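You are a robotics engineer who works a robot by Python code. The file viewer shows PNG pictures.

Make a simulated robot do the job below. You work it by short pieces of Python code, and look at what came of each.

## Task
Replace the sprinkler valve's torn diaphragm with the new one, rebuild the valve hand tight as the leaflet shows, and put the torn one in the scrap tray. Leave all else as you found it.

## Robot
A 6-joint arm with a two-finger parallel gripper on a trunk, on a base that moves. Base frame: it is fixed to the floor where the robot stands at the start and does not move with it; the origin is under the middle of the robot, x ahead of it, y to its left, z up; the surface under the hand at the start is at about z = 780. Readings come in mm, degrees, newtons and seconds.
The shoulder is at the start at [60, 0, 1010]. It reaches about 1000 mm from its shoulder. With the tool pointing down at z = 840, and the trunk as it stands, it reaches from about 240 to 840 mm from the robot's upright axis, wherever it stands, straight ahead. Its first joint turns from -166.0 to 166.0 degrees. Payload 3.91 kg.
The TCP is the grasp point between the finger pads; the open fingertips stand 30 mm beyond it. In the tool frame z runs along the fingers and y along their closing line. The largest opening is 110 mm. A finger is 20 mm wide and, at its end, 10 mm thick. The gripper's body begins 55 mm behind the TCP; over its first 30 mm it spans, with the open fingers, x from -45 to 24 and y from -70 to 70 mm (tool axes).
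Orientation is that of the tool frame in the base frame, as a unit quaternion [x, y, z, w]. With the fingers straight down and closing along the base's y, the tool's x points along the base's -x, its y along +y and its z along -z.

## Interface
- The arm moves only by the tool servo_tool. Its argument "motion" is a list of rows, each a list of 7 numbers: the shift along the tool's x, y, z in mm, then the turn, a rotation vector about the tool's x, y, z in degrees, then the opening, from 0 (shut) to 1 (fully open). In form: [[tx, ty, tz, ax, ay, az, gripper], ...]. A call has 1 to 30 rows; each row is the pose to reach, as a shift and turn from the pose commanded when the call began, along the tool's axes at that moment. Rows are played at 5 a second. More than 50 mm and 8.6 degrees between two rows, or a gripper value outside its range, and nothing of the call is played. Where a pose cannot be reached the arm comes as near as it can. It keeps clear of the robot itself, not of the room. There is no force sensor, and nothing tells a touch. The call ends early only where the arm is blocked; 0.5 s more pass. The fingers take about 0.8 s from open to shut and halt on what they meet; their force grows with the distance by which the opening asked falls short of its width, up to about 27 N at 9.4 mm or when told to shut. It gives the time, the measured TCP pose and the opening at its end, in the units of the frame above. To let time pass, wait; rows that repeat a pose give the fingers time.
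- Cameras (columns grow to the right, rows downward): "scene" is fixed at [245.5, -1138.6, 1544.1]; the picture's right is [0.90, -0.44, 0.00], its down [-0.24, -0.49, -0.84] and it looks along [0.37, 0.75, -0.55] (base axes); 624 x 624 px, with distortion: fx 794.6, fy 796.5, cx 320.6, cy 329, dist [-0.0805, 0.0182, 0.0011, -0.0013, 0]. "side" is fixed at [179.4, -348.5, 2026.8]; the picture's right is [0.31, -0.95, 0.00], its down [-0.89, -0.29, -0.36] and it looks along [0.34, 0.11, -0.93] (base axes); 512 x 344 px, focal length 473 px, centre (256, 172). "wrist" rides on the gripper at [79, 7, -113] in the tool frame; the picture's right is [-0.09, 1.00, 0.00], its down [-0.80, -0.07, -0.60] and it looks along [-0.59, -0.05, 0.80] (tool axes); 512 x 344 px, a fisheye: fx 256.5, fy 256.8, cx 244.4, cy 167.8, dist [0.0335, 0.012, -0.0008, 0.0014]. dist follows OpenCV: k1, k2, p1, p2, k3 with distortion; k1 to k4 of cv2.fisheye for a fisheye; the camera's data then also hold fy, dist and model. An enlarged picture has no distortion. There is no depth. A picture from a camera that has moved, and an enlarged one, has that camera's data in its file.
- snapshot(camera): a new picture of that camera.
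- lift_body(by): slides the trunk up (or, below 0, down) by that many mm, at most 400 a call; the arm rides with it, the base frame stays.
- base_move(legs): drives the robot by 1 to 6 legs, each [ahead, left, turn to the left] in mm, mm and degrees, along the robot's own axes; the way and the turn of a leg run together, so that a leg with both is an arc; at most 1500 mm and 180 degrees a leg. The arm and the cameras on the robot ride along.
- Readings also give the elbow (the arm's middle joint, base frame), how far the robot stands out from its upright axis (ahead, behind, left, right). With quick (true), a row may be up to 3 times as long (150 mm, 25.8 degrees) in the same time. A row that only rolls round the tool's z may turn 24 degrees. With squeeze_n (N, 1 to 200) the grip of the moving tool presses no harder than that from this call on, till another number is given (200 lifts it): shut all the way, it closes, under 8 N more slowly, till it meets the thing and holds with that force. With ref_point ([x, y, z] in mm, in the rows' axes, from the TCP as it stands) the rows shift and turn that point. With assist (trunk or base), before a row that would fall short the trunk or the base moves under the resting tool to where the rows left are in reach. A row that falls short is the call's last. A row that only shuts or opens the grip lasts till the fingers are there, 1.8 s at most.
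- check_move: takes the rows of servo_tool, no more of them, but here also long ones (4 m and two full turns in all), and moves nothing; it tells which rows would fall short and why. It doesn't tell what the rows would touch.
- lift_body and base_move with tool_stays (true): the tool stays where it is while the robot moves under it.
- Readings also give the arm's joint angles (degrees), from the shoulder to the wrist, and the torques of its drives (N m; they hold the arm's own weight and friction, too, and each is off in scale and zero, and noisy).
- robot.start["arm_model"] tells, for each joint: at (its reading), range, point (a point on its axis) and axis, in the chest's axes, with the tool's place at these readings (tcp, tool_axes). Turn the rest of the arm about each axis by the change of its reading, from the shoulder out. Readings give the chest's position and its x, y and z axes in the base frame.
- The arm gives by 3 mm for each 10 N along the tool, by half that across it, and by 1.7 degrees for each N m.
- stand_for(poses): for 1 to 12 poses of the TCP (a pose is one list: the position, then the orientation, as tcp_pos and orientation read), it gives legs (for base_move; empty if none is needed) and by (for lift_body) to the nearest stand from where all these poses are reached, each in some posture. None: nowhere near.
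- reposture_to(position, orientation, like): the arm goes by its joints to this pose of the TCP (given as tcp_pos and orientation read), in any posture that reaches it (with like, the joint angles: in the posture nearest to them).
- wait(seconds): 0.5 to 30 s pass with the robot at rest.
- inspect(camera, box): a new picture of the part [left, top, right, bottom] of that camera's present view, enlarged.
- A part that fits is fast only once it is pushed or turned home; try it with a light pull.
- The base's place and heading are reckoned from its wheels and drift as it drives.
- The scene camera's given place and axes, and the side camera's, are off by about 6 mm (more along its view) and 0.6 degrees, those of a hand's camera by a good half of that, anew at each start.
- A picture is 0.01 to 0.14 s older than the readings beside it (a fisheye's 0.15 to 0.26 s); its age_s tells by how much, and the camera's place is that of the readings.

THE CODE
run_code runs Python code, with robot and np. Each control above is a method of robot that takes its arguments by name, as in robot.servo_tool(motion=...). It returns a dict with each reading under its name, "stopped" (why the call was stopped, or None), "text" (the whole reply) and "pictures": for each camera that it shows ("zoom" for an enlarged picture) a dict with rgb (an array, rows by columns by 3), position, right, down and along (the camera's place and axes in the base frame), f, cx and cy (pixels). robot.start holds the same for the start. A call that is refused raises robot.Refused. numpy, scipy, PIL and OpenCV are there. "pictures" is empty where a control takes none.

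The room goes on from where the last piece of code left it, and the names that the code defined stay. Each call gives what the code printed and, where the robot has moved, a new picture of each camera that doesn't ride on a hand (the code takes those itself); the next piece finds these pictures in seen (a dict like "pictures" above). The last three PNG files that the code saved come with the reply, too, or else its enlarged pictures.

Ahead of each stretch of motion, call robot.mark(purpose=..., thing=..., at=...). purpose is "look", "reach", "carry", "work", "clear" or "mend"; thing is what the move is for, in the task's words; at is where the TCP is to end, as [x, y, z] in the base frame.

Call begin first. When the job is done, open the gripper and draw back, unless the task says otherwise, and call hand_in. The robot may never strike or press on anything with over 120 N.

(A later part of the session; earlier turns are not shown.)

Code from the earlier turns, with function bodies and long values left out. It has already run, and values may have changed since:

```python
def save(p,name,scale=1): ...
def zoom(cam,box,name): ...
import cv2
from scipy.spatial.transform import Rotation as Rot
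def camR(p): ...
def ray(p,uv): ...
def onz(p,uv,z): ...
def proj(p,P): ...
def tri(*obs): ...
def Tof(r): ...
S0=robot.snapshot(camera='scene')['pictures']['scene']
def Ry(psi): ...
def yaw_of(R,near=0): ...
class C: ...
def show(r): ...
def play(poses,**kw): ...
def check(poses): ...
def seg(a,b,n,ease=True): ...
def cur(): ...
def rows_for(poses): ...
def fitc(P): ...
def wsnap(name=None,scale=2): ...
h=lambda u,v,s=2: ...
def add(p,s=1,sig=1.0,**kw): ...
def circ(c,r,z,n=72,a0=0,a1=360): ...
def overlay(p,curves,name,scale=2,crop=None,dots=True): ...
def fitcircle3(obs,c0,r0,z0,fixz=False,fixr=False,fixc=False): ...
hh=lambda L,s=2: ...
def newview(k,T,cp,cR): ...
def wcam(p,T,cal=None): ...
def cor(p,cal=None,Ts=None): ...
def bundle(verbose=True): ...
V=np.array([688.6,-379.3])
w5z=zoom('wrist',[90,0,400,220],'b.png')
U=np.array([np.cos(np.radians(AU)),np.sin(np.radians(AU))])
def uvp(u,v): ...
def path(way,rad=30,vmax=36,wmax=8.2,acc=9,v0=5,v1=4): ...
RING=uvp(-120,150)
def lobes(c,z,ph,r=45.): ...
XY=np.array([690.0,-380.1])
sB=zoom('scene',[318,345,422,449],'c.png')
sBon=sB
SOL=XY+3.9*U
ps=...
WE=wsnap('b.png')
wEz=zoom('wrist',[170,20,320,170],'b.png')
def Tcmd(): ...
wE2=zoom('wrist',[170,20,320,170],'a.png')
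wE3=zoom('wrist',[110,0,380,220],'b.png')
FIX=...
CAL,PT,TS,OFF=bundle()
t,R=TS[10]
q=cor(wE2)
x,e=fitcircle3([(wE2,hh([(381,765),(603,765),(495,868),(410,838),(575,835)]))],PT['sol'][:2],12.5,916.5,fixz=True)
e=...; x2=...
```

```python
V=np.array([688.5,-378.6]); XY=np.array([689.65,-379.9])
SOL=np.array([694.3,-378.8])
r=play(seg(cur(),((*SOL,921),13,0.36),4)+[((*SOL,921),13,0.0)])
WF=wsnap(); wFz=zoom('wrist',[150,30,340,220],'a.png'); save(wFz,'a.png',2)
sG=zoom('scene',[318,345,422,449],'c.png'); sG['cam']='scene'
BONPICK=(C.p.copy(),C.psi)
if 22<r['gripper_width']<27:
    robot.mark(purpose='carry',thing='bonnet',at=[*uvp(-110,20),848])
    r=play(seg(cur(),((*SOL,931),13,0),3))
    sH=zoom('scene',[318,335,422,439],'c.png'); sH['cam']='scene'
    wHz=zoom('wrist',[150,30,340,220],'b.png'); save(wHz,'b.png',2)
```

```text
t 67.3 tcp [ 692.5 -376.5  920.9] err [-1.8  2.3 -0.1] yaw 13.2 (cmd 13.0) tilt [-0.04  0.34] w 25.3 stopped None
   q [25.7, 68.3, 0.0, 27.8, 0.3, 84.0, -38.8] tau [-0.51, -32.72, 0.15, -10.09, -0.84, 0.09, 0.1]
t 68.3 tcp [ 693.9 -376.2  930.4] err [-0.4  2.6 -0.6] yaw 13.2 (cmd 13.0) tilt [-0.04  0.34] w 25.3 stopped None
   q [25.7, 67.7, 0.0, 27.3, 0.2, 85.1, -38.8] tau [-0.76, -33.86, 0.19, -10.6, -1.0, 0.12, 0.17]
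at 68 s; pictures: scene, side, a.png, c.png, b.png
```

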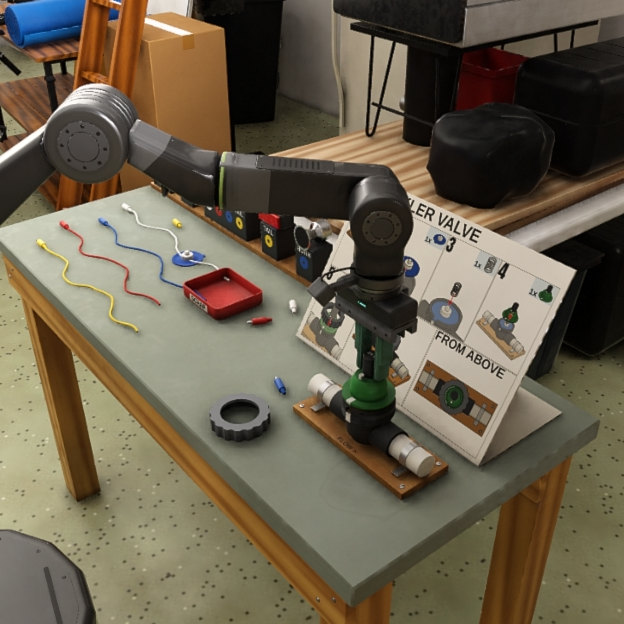

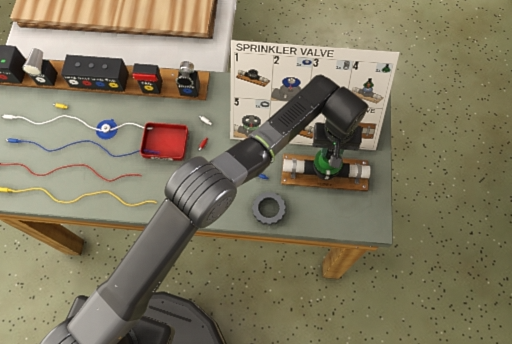

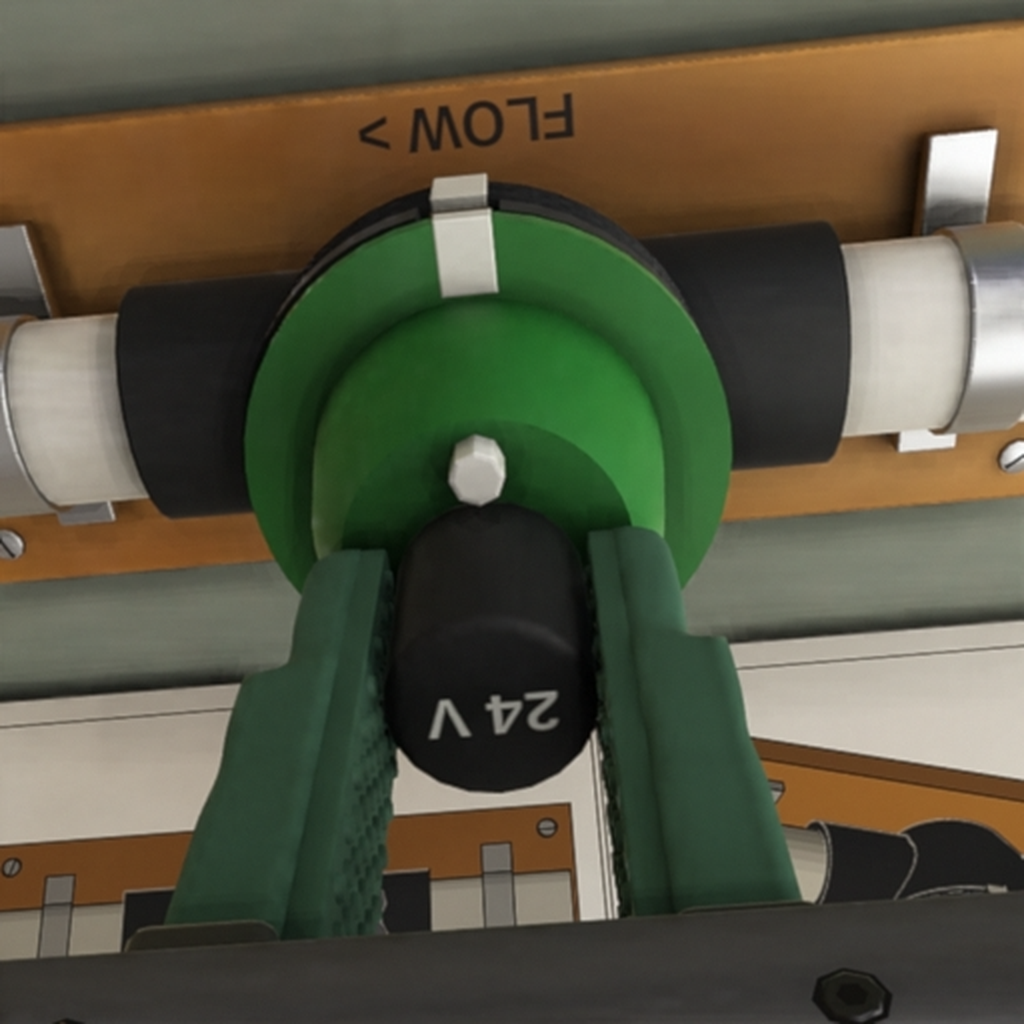

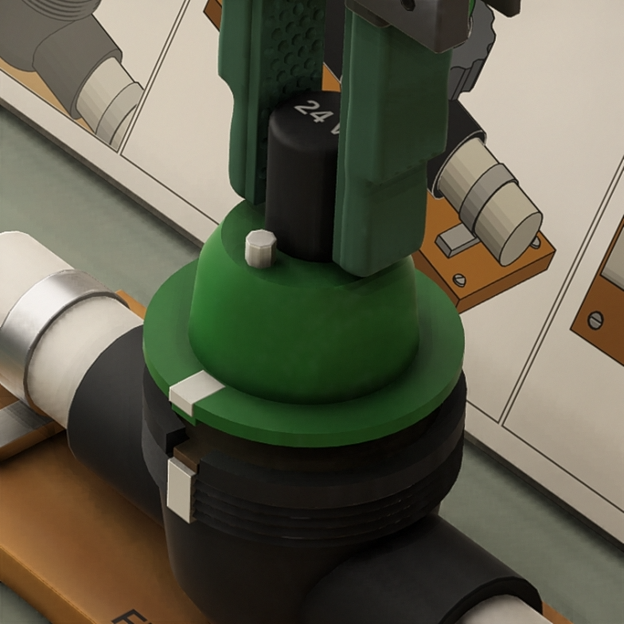

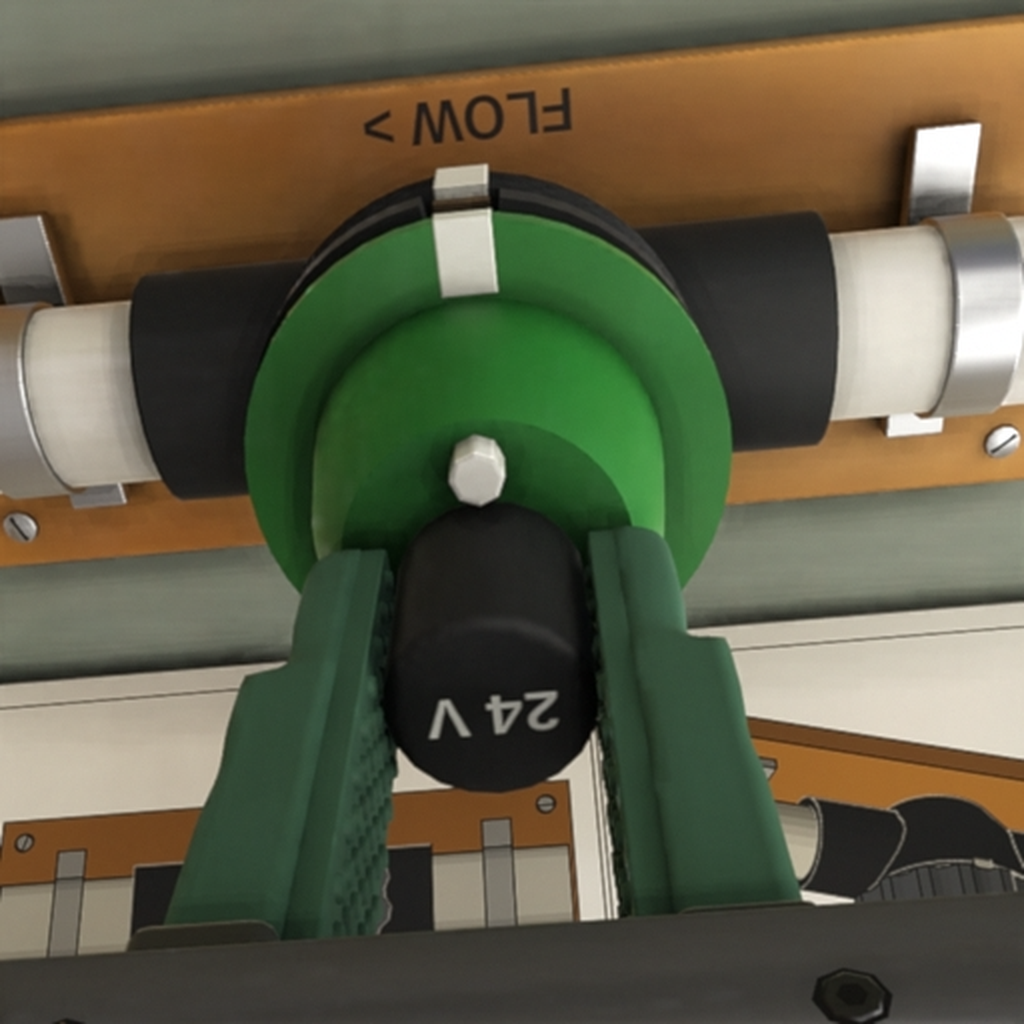

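```python
BON=uvp(-108,22); print(BON)
ps=path([((*SOL,992),13,0),((*BON,975),13,0),((*BON,856),13,0)],rad=[18,45],acc=7); print(len(ps))
r=play(ps)
sI=zoom('scene',[318,345,422,449],'a.png'); sI['cam']='scene'; save(sI,'a.png',1.6)
sJ=zoom('scene',[255,400,359,504],'b.png'); sJ['cam']='scene'
WG=wsnap('c.png')
```

```text
[ 579.46 -382.57]
12
t 71.1 tcp [ 579.2 -381.4  853. ] err [-0.3  1.2 -3. ] yaw 13.2 (cmd 13.0) tilt [-0.04  0.34] w 25.3 stopped None
   q [30.5, 59.2, 0.0, 58.5, 0.2, 62.4, -43.7] tau [-0.86, -29.87, 0.02, -8.57, -0.86, 0.02, 0.17]
at 71 s; pictures: scene, side, a.png, b.png, c.png
```

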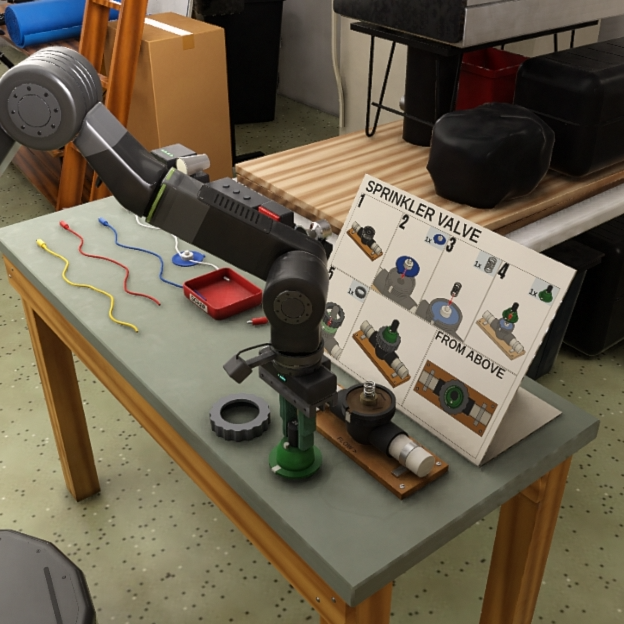

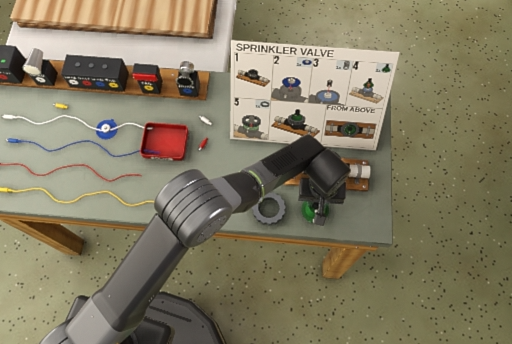

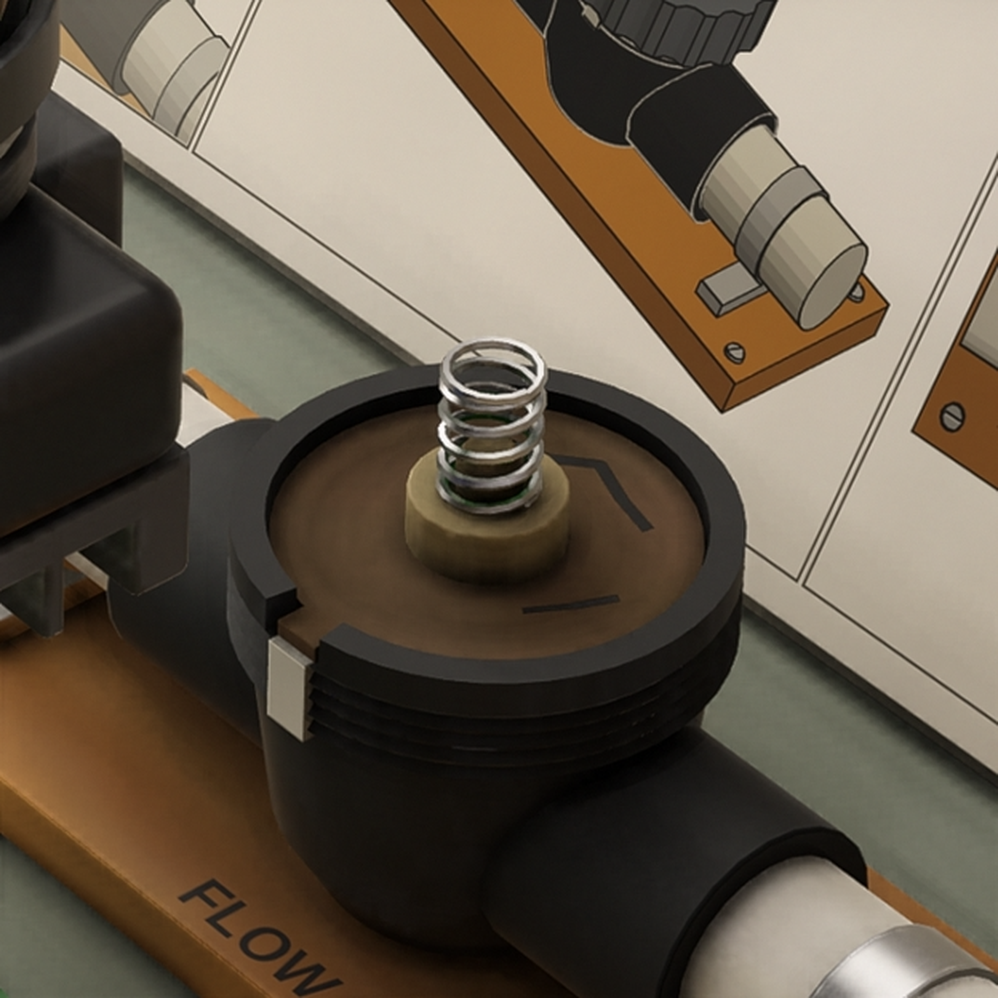

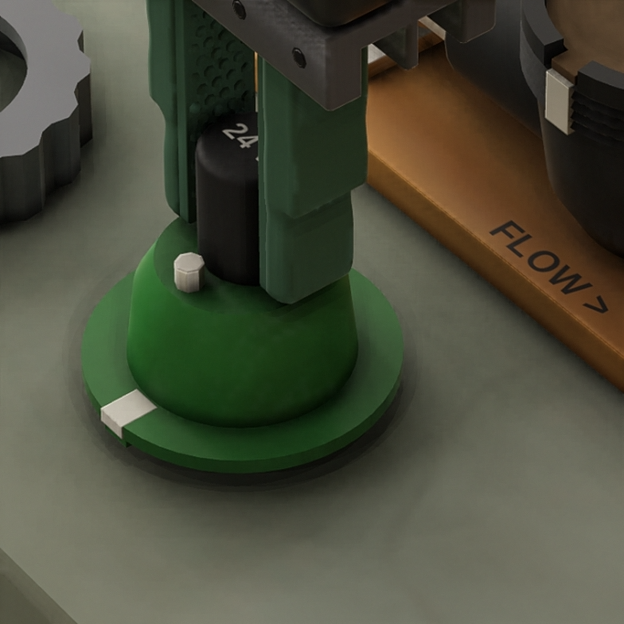

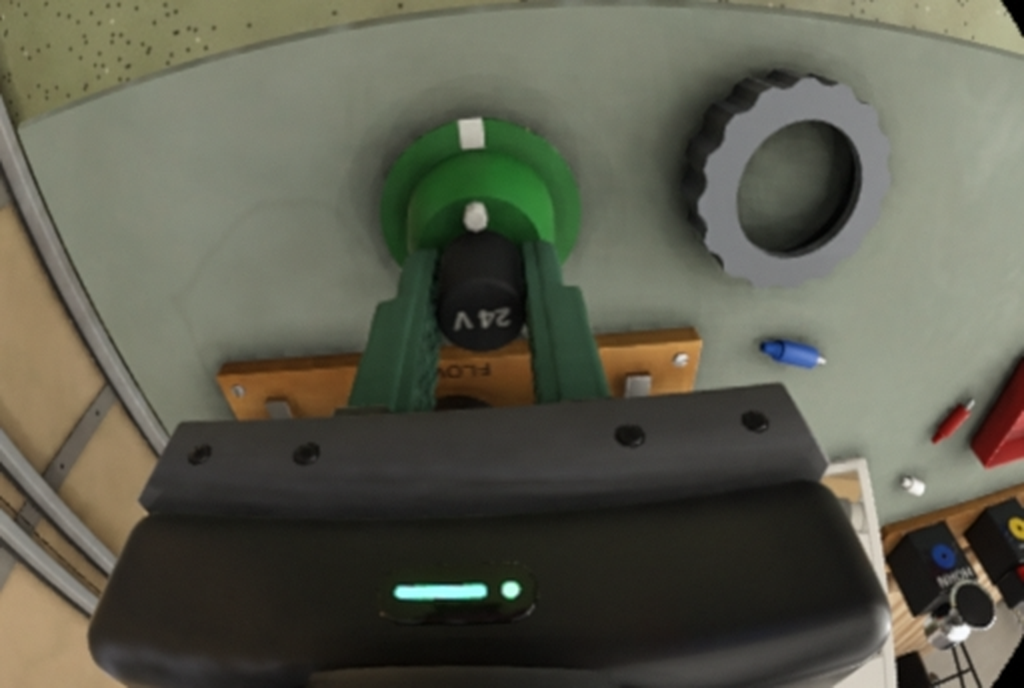

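```python
cb=C.p[:2]+OFF[:2]-4.9*U
print(cb,fitcircle3([(sJ,[(82,345),(403,352),(240,459),(150,441),(340,436),(110,290),(380,295)])],cb,37.3,794,fixr=True,fixc=True))
sI=zoom('scene',[340,370,400,430],'a.png'); sI['cam']='scene'
overlay(sI,[circ(V,37.3,855.8),circ(V,31.7,855.8),circ(V,31.2,852),circ(V,11.7,862),circ(V,7.7,884),circ(V,7.7,863)],'a.png',1.6)
overlay(sJ,[circ(cb,37.3,794),circ(cb,37.3,779.3)],'b.png',1.6)
```

```text
[ 573.51 -382.29] (array([ 573.51, -382.29,   37.3 ,  794.17]), np.float64(0.34778147036946055))
at 71 s; pictures: a.png, b.png
```

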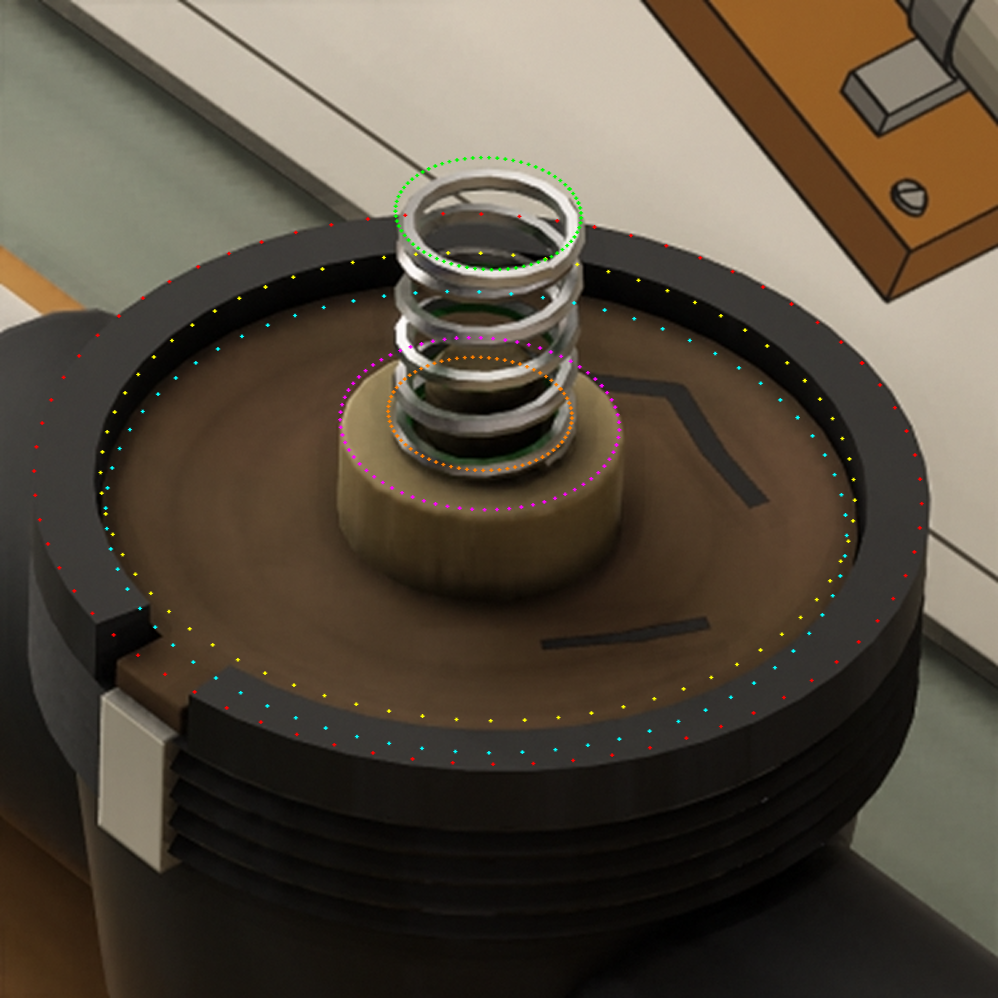

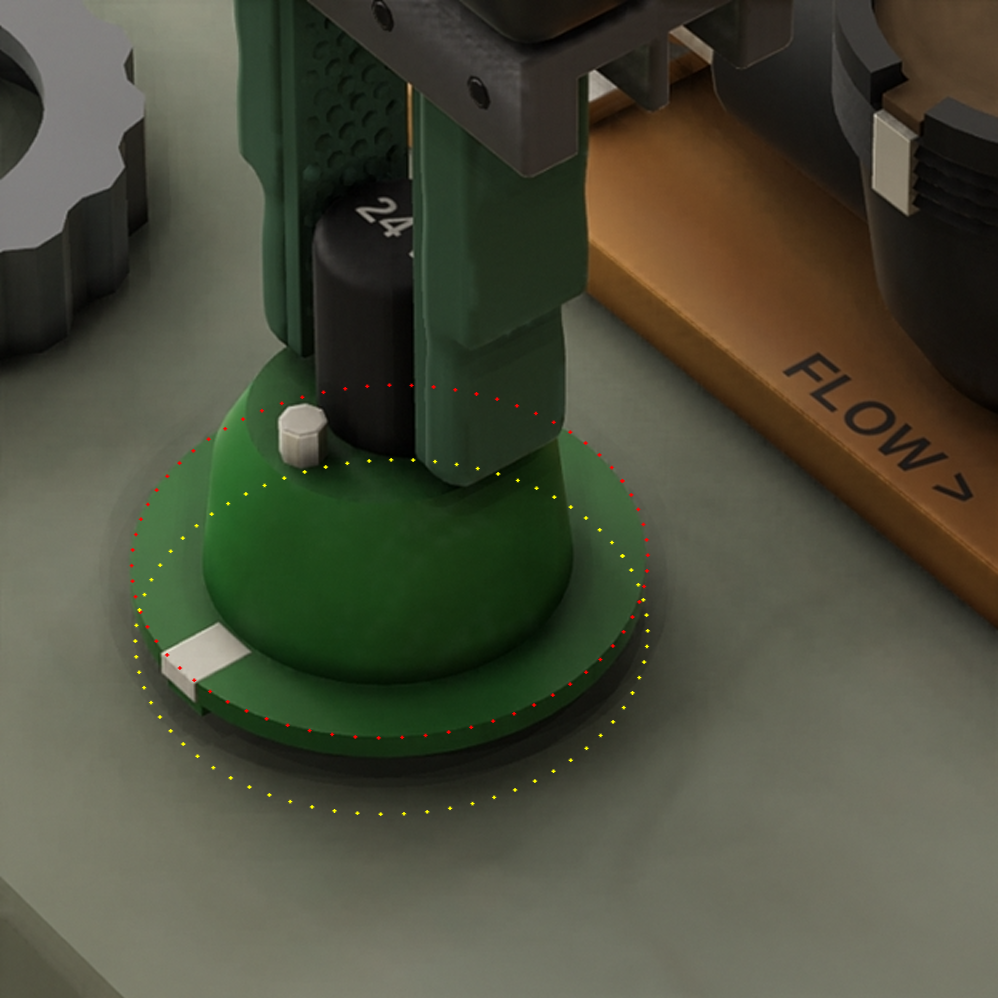

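```python
r=play(seg(cur(),((*BON,848.6),13,0),3))
for k in range(3):
    if r['joint torques'][1]>-29.0: break
    r=play([((*BON,C.p[2]-1.2),13,0)])
BONPOSE=(C.p.copy(),C.psi)
wB1=zoom('wrist',[150,30,340,220],'a.png')
robot.mark(purpose='clear',thing='bonnet',at=[*BON,900])
r=play([(C.p,13,0.38)])
wB2=zoom('wrist',[150,30,340,220],'a.png')
robot.mark(purpose='reach',thing='spring',at=[*V,896])
ps=path([((*BON,935),13,0.38),((*XY,945),13,0.33),((*XY,921),13,0.33)],rad=[36,16],acc=9); print(len(ps))
r=play(ps)
import time
def wz(box,name=None):
    p=robot.inspect(camera='wrist',box=box)['pictures']['zoom']; p['T']=Tof(C.last); p['Tt']=Tcmd()
    if name: save(p,name,2)
    return p
wS=wz([180,40,300,160])
overlay(wS,[circ(V,37.3,855.5),circ(V,31.9,855.5),circ(V,11.7,862),circ(V,7.7,882.5)],'b.png',2)
sJ=zoom('scene',[255,400,359,504],'c.png'); sJ['cam']='scene'
```

```text
t 72.1 tcp [ 577.9 -381.9  846.9] err [-1.6  0.7 -1.7] yaw 13.2 (cmd 13.0) tilt [-0.04  0.34] w 25.3 stopped None
   q [30.5, 59.8, 0.0, 58.5, 0.2, 61.8, -43.7] tau [-0.17, -29.63, -0.17, -8.82, -0.71, -0.02, 0.11]
t 72.4 tcp [ 577.9 -382.   847. ] err [-1.6  0.6 -0.4] yaw 13.2 (cmd 13.0) tilt [-0.04  0.34] w 25.3 stopped None
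   q [30.5, 59.8, 0.0, 58.5, 0.2, 61.8, -43.7] tau [-0.5, -29.66, -0.06, -8.31, -0.82, 0.07, 0.12]
t 72.7 tcp [ 578.  -381.9  846.7] err [-1.5  0.7  0.5] yaw 13.1 (cmd 13.0) tilt [-0.15  0.33] w 25.3 stopped None
   q [30.5, 59.9, 0.0, 58.5, 0.2, 61.7, -43.7] tau [-1.6, -27.22, 0.11, -8.06, -0.41, 0.03, 0.13]
t 73.5 tcp [ 578.9 -380.9  846.2] err [-0.6  1.7  0. ] yaw 13.1 (cmd 13.0) tilt [0.33 0.15] w 42.2 stopped None
   q [30.6, 59.8, 0.0, 58.9, 0.3, 61.0, -43.8] tau [-0.57, -29.59, -0.21, -8.15, -0.77, -0.07, 0.12]
9
t 75.8 tcp [ 690.4 -378.3  920.4] err [ 0.8  1.6 -0.6] yaw 13.2 (cmd 13.0) tilt [-0.04  0.34] w 36.1 stopped None
   q [26.0, 67.5, 0.0, 29.3, 0.3, 83.3, -39.1] tau [-0.16, -32.62, 0.33, -10.14, -0.82, 0.09, 0.05]
at 76 s; pictures: scene, side, a.png, b.png, c.png
```

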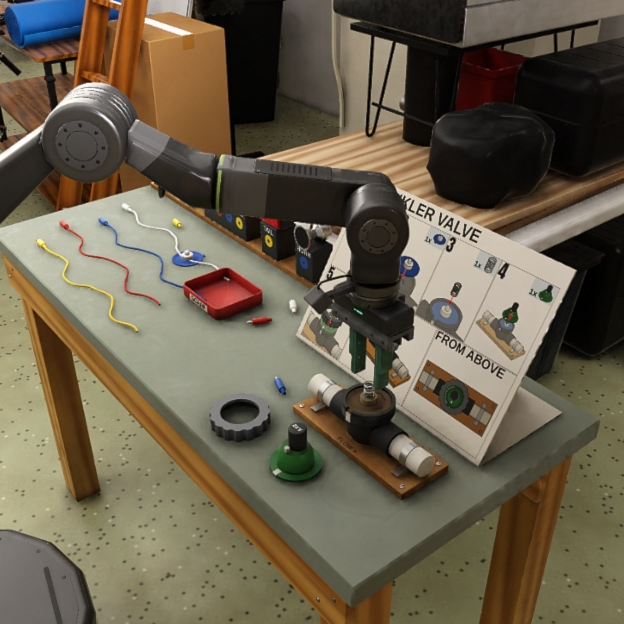

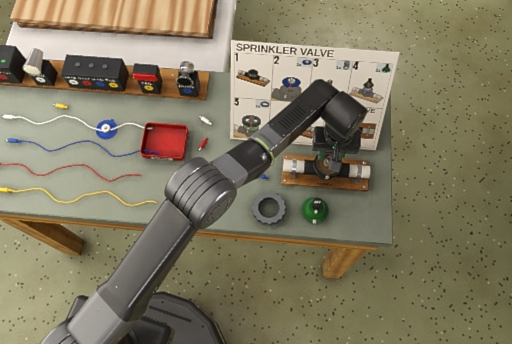

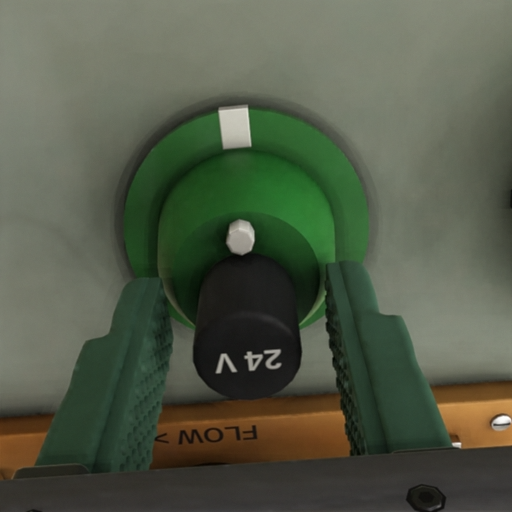

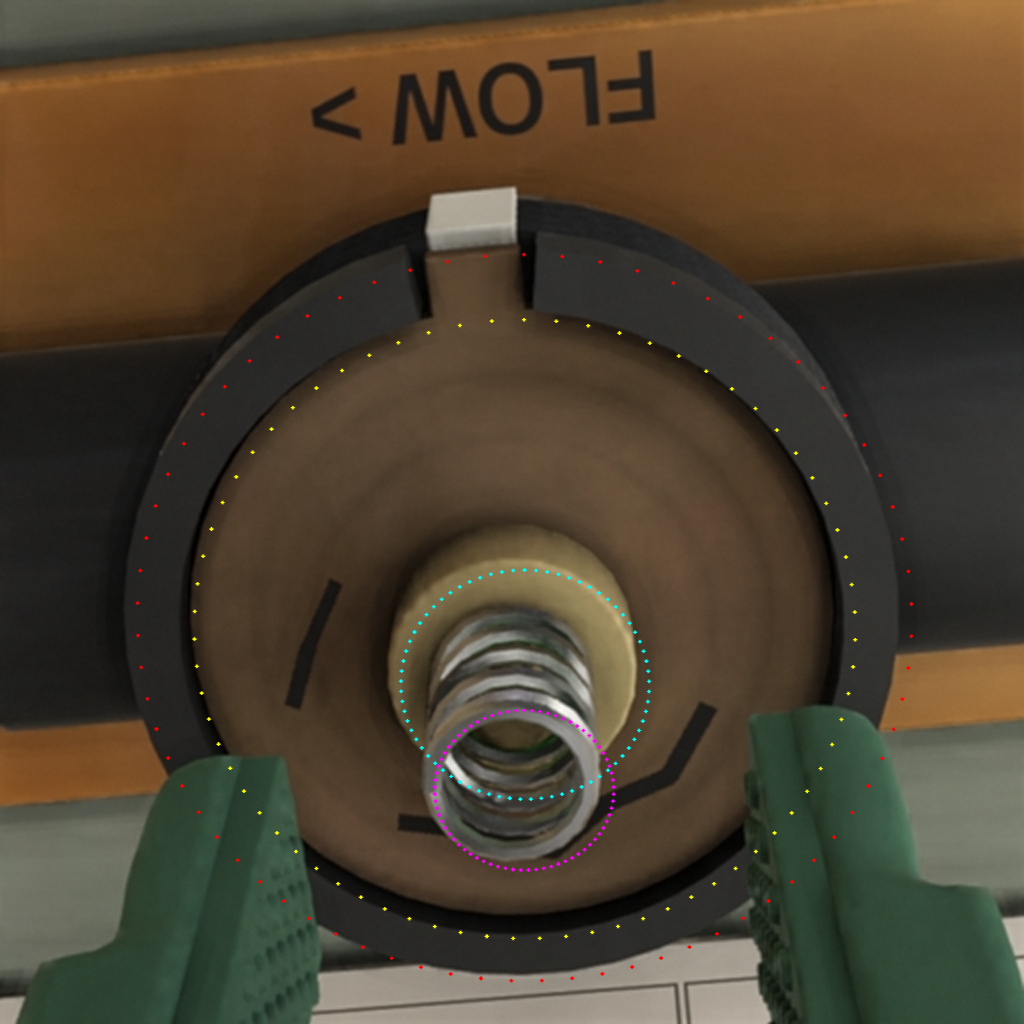

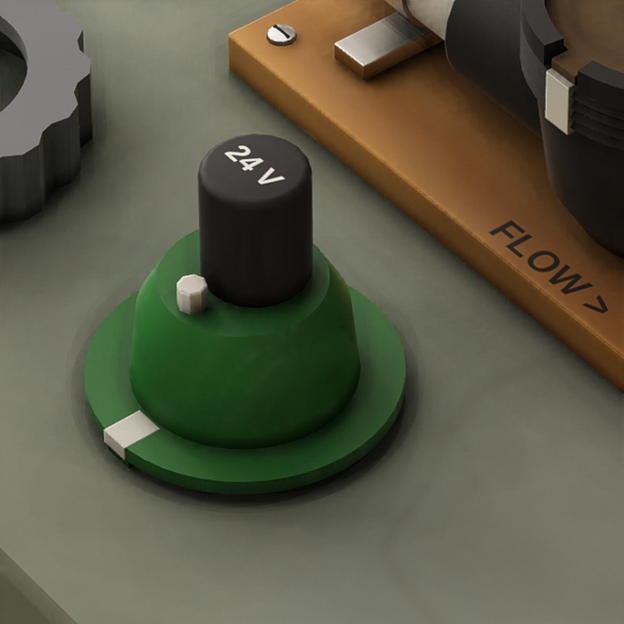

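```python
wS2=wz([180,40,300,160])
def shift(a,b):
    s,_=cv2.phaseCorrelate(np.float32(a['rgb'].mean(2)),np.float32(b['rgb'].mean(2))); return s
print('moved since',shift(wS,wS2))
xo,e=fitcircle3([(wS2,hh([(125,600),(898,600),(520,973),(162,452),(858,445),(400,247),(545,232),(165,770),(878,725),(350,935),(700,930)]))],V,37.3,855.5,fixz=True); print('rim outer',xo,e)
xi,e=fitcircle3([(wS2,hh([(181,600),(843,600),(520,931),(213,735),(832,705),(330,880),(700,875),(230,440),(785,420)]))],V,32,855.5,fixz=True); print('rim inner',xi,e)
xd,e=fitcircle3([(wS2,hh([(191,600),(833,600),(520,914),(330,862),(700,858)]))],V,31,852,fixz=True); print('dia',xd,e)
xh,e=fitcircle3([(wS2,hh([(388,668),(636,668),(510,557),(420,590),(600,588)]))],V,11.7,862,fixz=True); print('hub',xh,e)
xs,e=fitcircle3([(wS2,hh([(422,778),(601,778),(512,861),(512,700)]))],V,7.7,882.3,fixz=True); print('spring',xs,e)
print('model tcp',Tcmd()[0])
q=cor(wS2); print('notch',onz(q,hh([(408,246),(419,319),(538,232),(533,308)]),855.5)); print('tab',onz(q,hh([(426,253),(432,316),(519,246),(525,307)]),852))
```

```text
moved since (-0.0008114720446315005, 0.0012822259753022536)
rim outer [ 687.36 -379.92   37.36  855.5 ] 0.2831536448398775
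rim inner [ 687.15 -379.8    32.14  855.5 ] 0.3429714815980349
dia [ 688.36 -379.9    31.44  852.  ] 0.07105684471458731
hub [ 687.29 -379.95   11.68  862.  ] 0.08481204485285132
spring [ 687.87 -379.74    7.7   882.3 ] 0.01339653593359361
model tcp [ 688.47 -378.53  920.3 ]
notch [[ 652.21 -393.39  855.5 ]
 [ 658.09 -391.87  855.5 ]
 [ 649.59 -382.52  855.5 ]
 [ 655.84 -382.13  855.5 ]]
tab [[ 653.44 -391.87  852.  ]
 [ 658.66 -390.82  852.  ]
 [ 651.77 -383.9   852.  ]
 [ 656.78 -382.72  852.  ]]
at 76 s; pictures: 143_zoom.png
```

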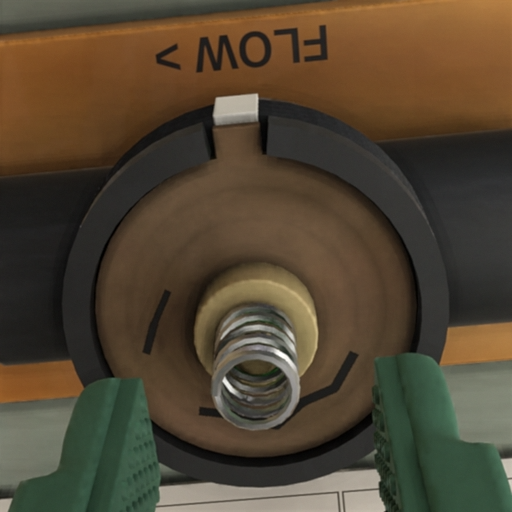

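```python
SP=XY+[-0.9,-1.25]
r=play(seg(cur(),((*SP,896.5),13,0.25),4))
wT=wz([180,60,300,180],'a.png')
r=play([(C.p,13,0.0)],squeeze_n=10)
wU=wz([180,60,300,180],'b.png')
sK=zoom('scene',[340,370,400,430],'c.png'); sK['cam']='scene'
```

```text
t 76.8 tcp [ 689.2 -378.3  896.6] err [0.5 2.8 0.1] yaw 13.2 (cmd 13.0) tilt [-0.05  0.46] w 27.1 stopped None
   q [26.1, 68.8, 0.0, 30.7, 0.4, 80.6, -39.2] tau [-0.16, -33.56, 0.19, -10.12, -0.82, -0.03, 0.04]
t 78.5 tcp [ 688.4 -378.9  894.9] err [-0.4  2.2 -1.6] yaw 13.2 (cmd 13.0) tilt [-0.14  0.21] w 15.6 stopped None
   q [26.0, 68.8, 0.0, 30.7, 0.1, 80.6, -39.1] tau [-0.28, -32.25, 0.05, -9.52, -0.75, 0.04, 0.05]
at 79 s; pictures: scene, side, a.png, b.png, c.png
```

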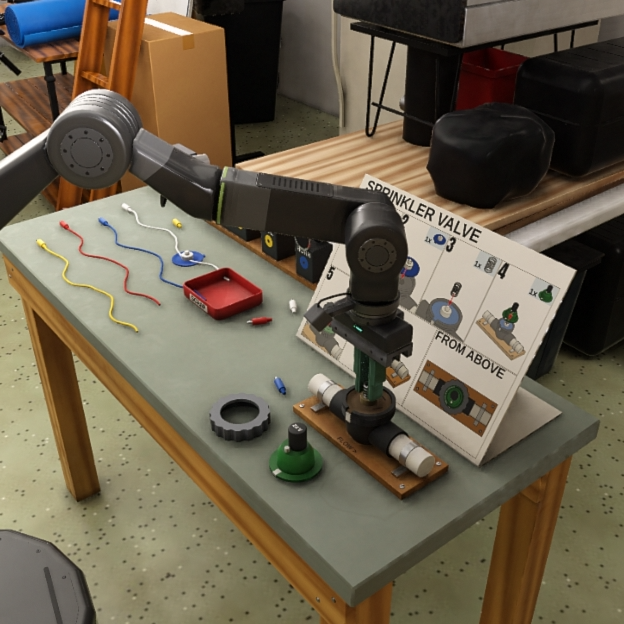

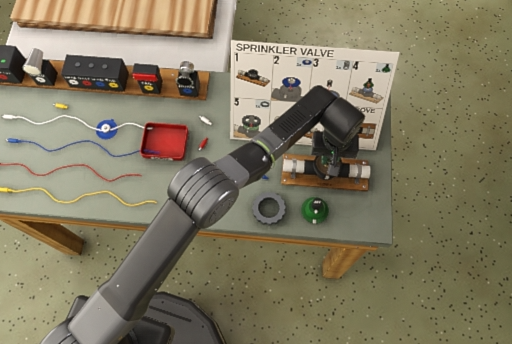

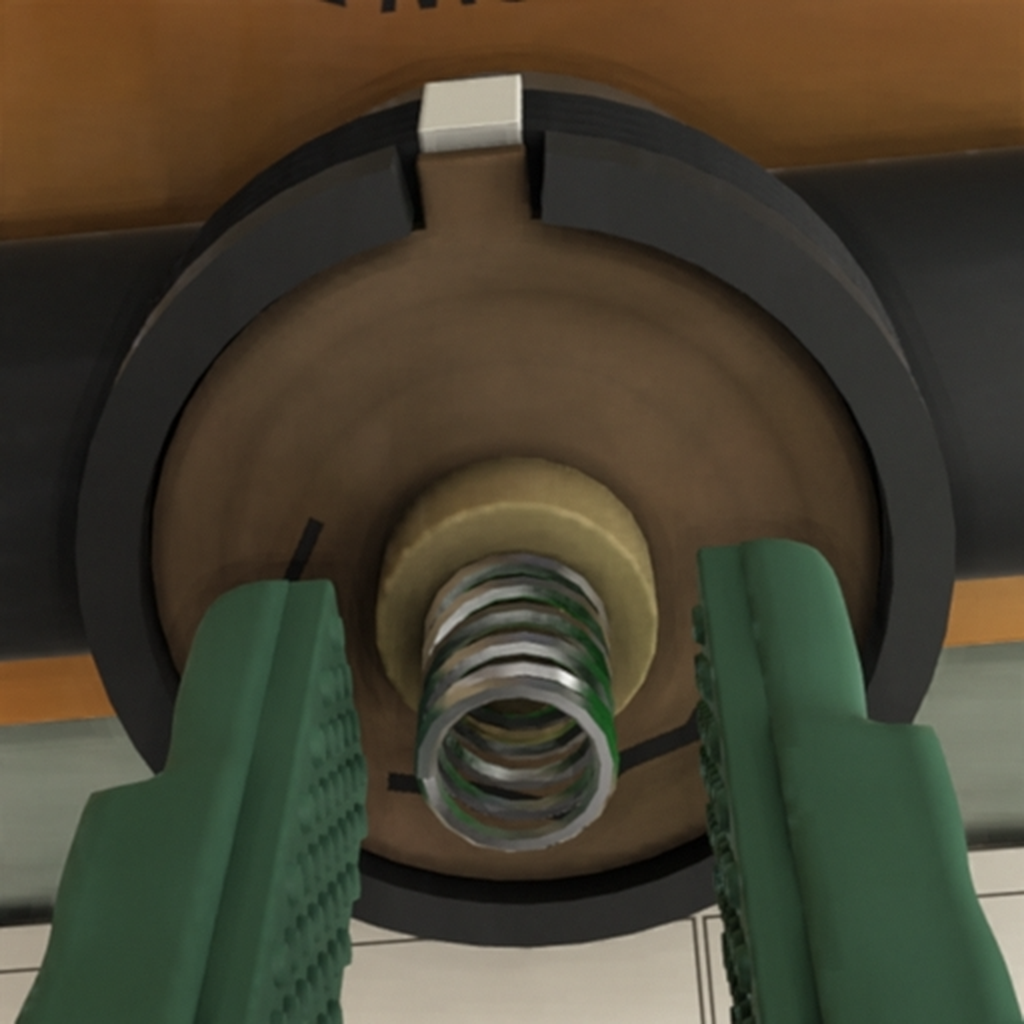

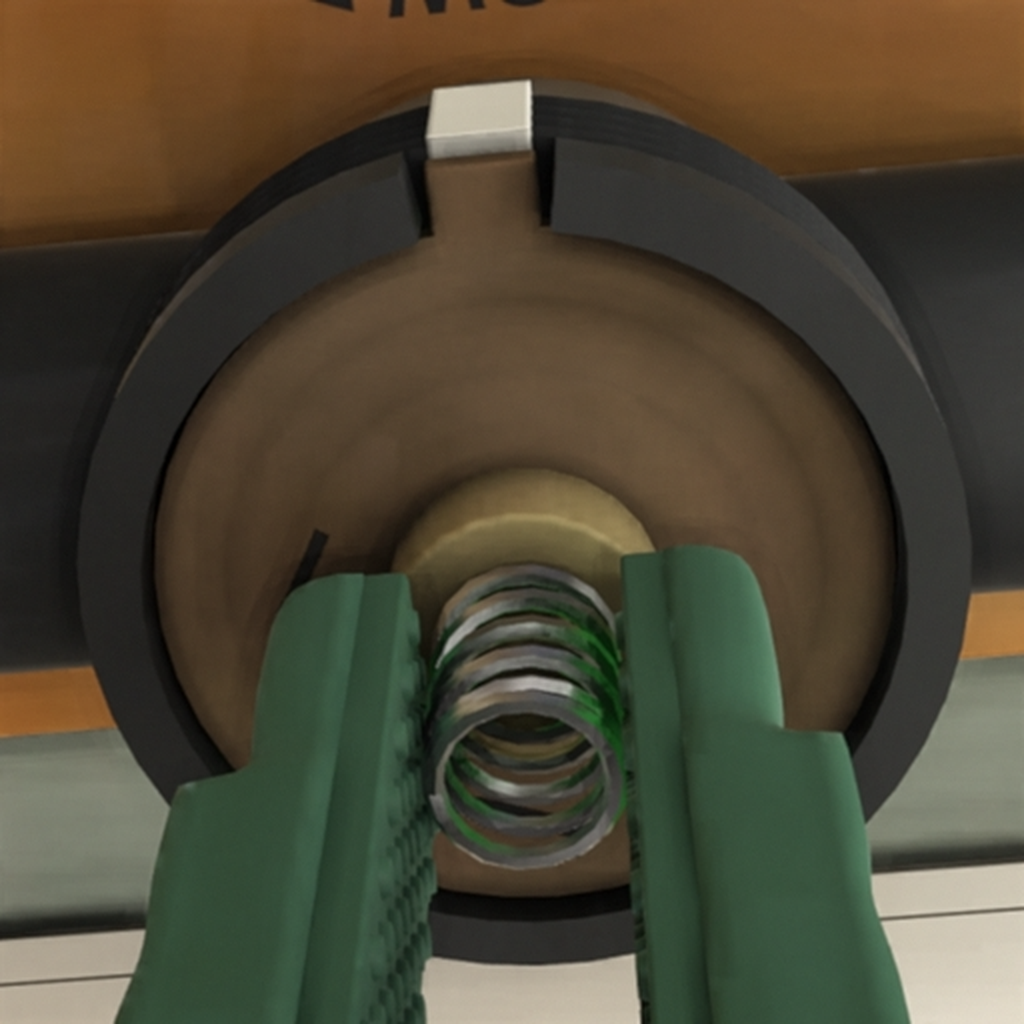

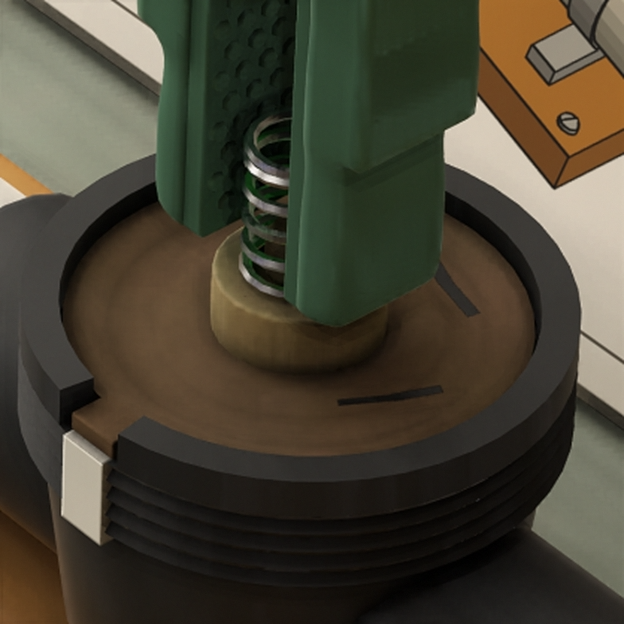

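```python
SPRPICK=(C.p.copy(),C.psi)
SPR=uvp(-100,-65); print(SPR)
robot.mark(purpose='carry',thing='spring',at=[*SPR,812])
ps=path([((*SP,935),13,0),((*SPR,920),13,0),((*SPR,817),13,0)],rad=[20,45],acc=7,v0=3,v1=3); print(len(ps))
r=play(ps)
```

```text
[ 606.69 -465.58]
11
t 81.1 tcp [ 605.4 -463.4  815. ] err [-1.3  2.2 -2. ] yaw 13.2 (cmd 13.0) tilt [-0.14  0.21] w 15.0 stopped None
   q [35.1, 71.3, 0.0, 39.1, 0.0, 69.8, -48.3] tau [-0.28, -32.85, 0.29, -8.8, -0.79, -0.03, 0.12]
at 81 s; pictures: scene, side
```

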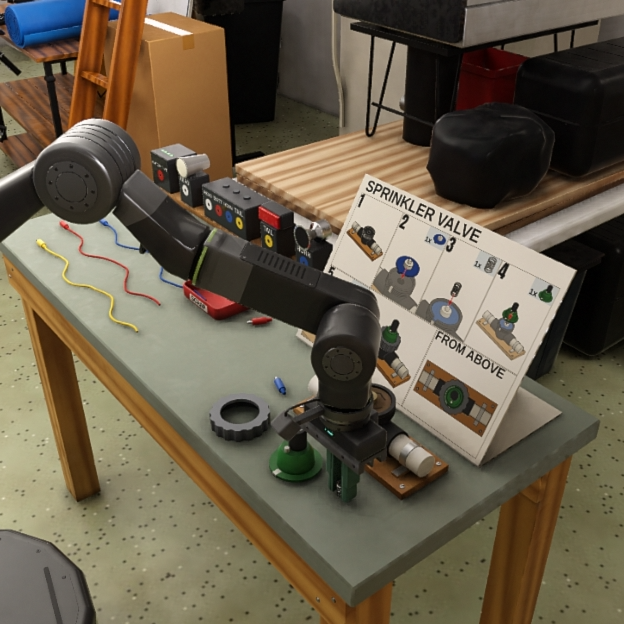

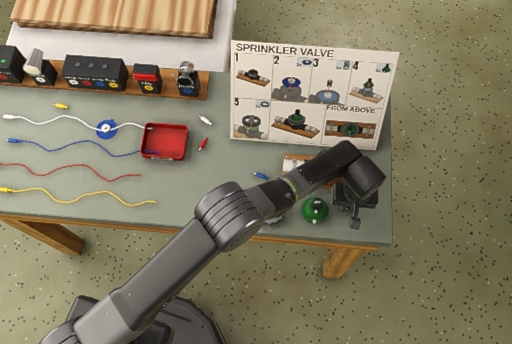

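```python
uv=proj(cor(S0),[(*SPR,795)])[0]
sL=zoom('scene',[int(uv[0]-30),int(uv[1]-30),int(uv[0]+30),int(uv[1]+30)],'a.png'); sL['cam']='scene'
c=Tcmd()[0]
overlay(sL,[circ(c,7.7,778.2),circ(c,7.7,782.5),circ(c,7.7,803)],'a.png',1.5)
wV1=wz([180,60,300,180],'b.png')
sM=zoom('scene',[340,370,400,430],'c.png'); sM['cam']='scene'
```

```text
at 81 s; pictures: a.png, b.png, c.png
```

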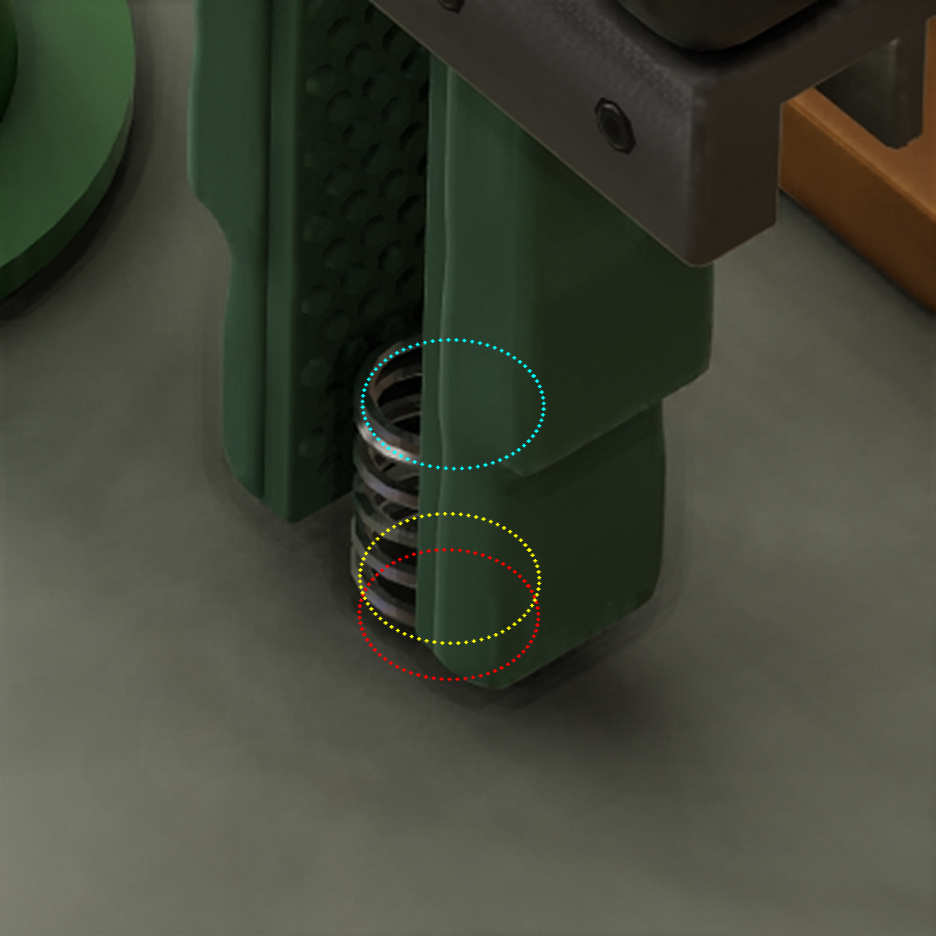

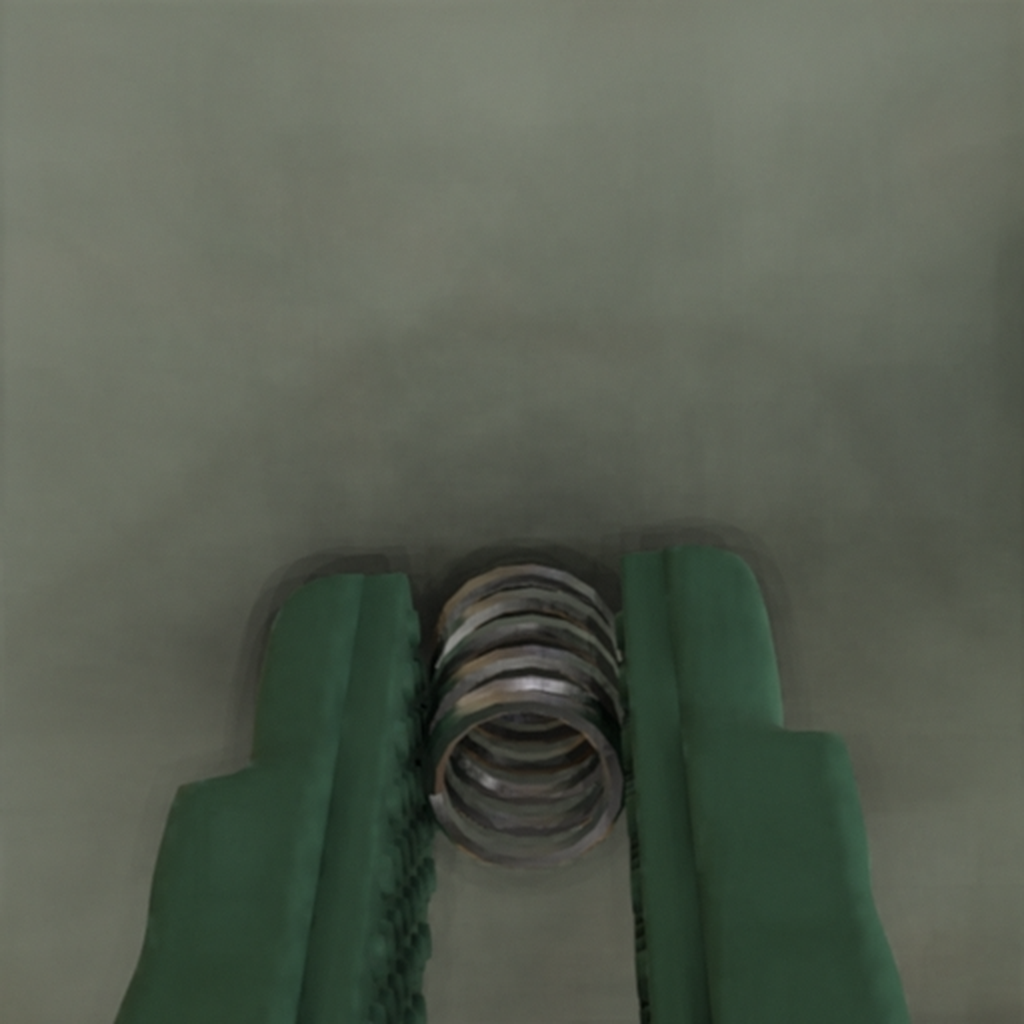

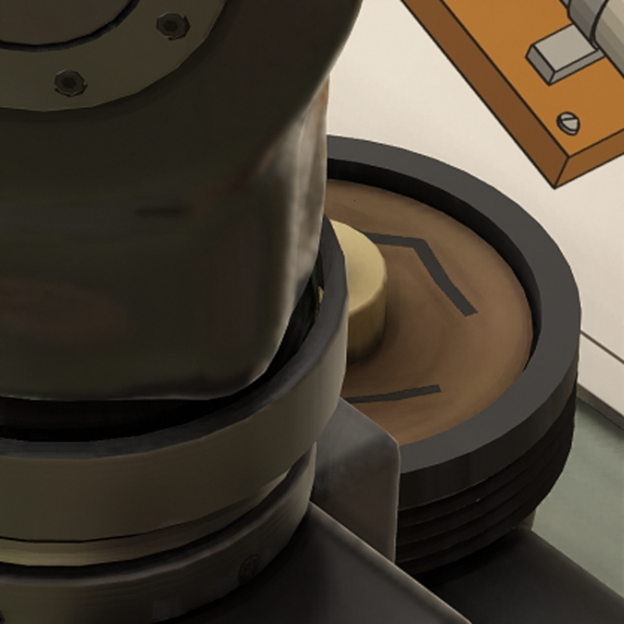

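```python
r=play(seg(cur(),((*SPR,812.6),13,0),3))
for k in range(2):
    if r['joint torques'][1]>-32.0: break
    r=play([((*SPR,C.p[2]-0.8),13,0)])
SPRPOSE=(C.p.copy(),C.psi)
robot.mark(purpose='clear',thing='spring',at=[*SPR,860])
r=play([(C.p,13,0.3)])
wV2=wz([180,60,300,180],'a.png')
robot.mark(purpose='reach',thing='torn diaphragm',at=[*V,884])
ps=path([((*SPR,915),13,0.3),((*SP,925),13,0.3),((*SP,905),13,0.3)],rad=[40,14],acc=9); print(len(ps))
r=play(ps)
uv=proj(cor(S0),[(*SPR,790)])[0]
sL=zoom('scene',[int(uv[0]-30),int(uv[1]-30),int(uv[0]+30),int(uv[1]+30)],'c.png'); sL['cam']='scene'
wS=wz([180,50,300,170])
overlay(wS,[circ(V,37.3,855.5),circ(V,32.1,855.5),circ(V,11.7,862),circ(V,4.7,869.5)],'b.png',2)
```

```text
t 81.9 tcp [ 607.1 -463.8  813.7] err [0.4 1.8 1.1] yaw 13.1 (cmd 13.0) tilt [0.11 0.01] w 15.3 stopped None
   q [35.1, 71.5, 0.0, 39.1, 0.1, 69.3, -48.3] tau [-0.4, -28.8, 0.14, -8.17, -0.51, -0.42, 0.05]
t 82.9 tcp [ 607.1 -463.3  812. ] err [ 0.4  2.3 -0.6] yaw 13.1 (cmd 13.0) tilt [0.1  0.13] w 33.4 stopped None
   q [35.1, 71.6, 0.0, 39.1, 0.1, 69.2, -48.3] tau [-0.59, -32.08, 0.16, -8.98, -0.82, -0.07, 0.11]
10
t 85.3 tcp [ 688.7 -379.9  902.8] err [-0.   1.2 -2.2] yaw 13.1 (cmd 13.0) tilt [0.1  0.13] w 33.4 stopped None
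   q [26.1, 68.3, 0.0, 30.5, 0.1, 81.0, -39.2] tau [-0.49, -32.93, 0.2, -10.02, -0.75, 0.03, 0.02]
at 85 s; pictures: scene, side, a.png, c.png, b.png
```

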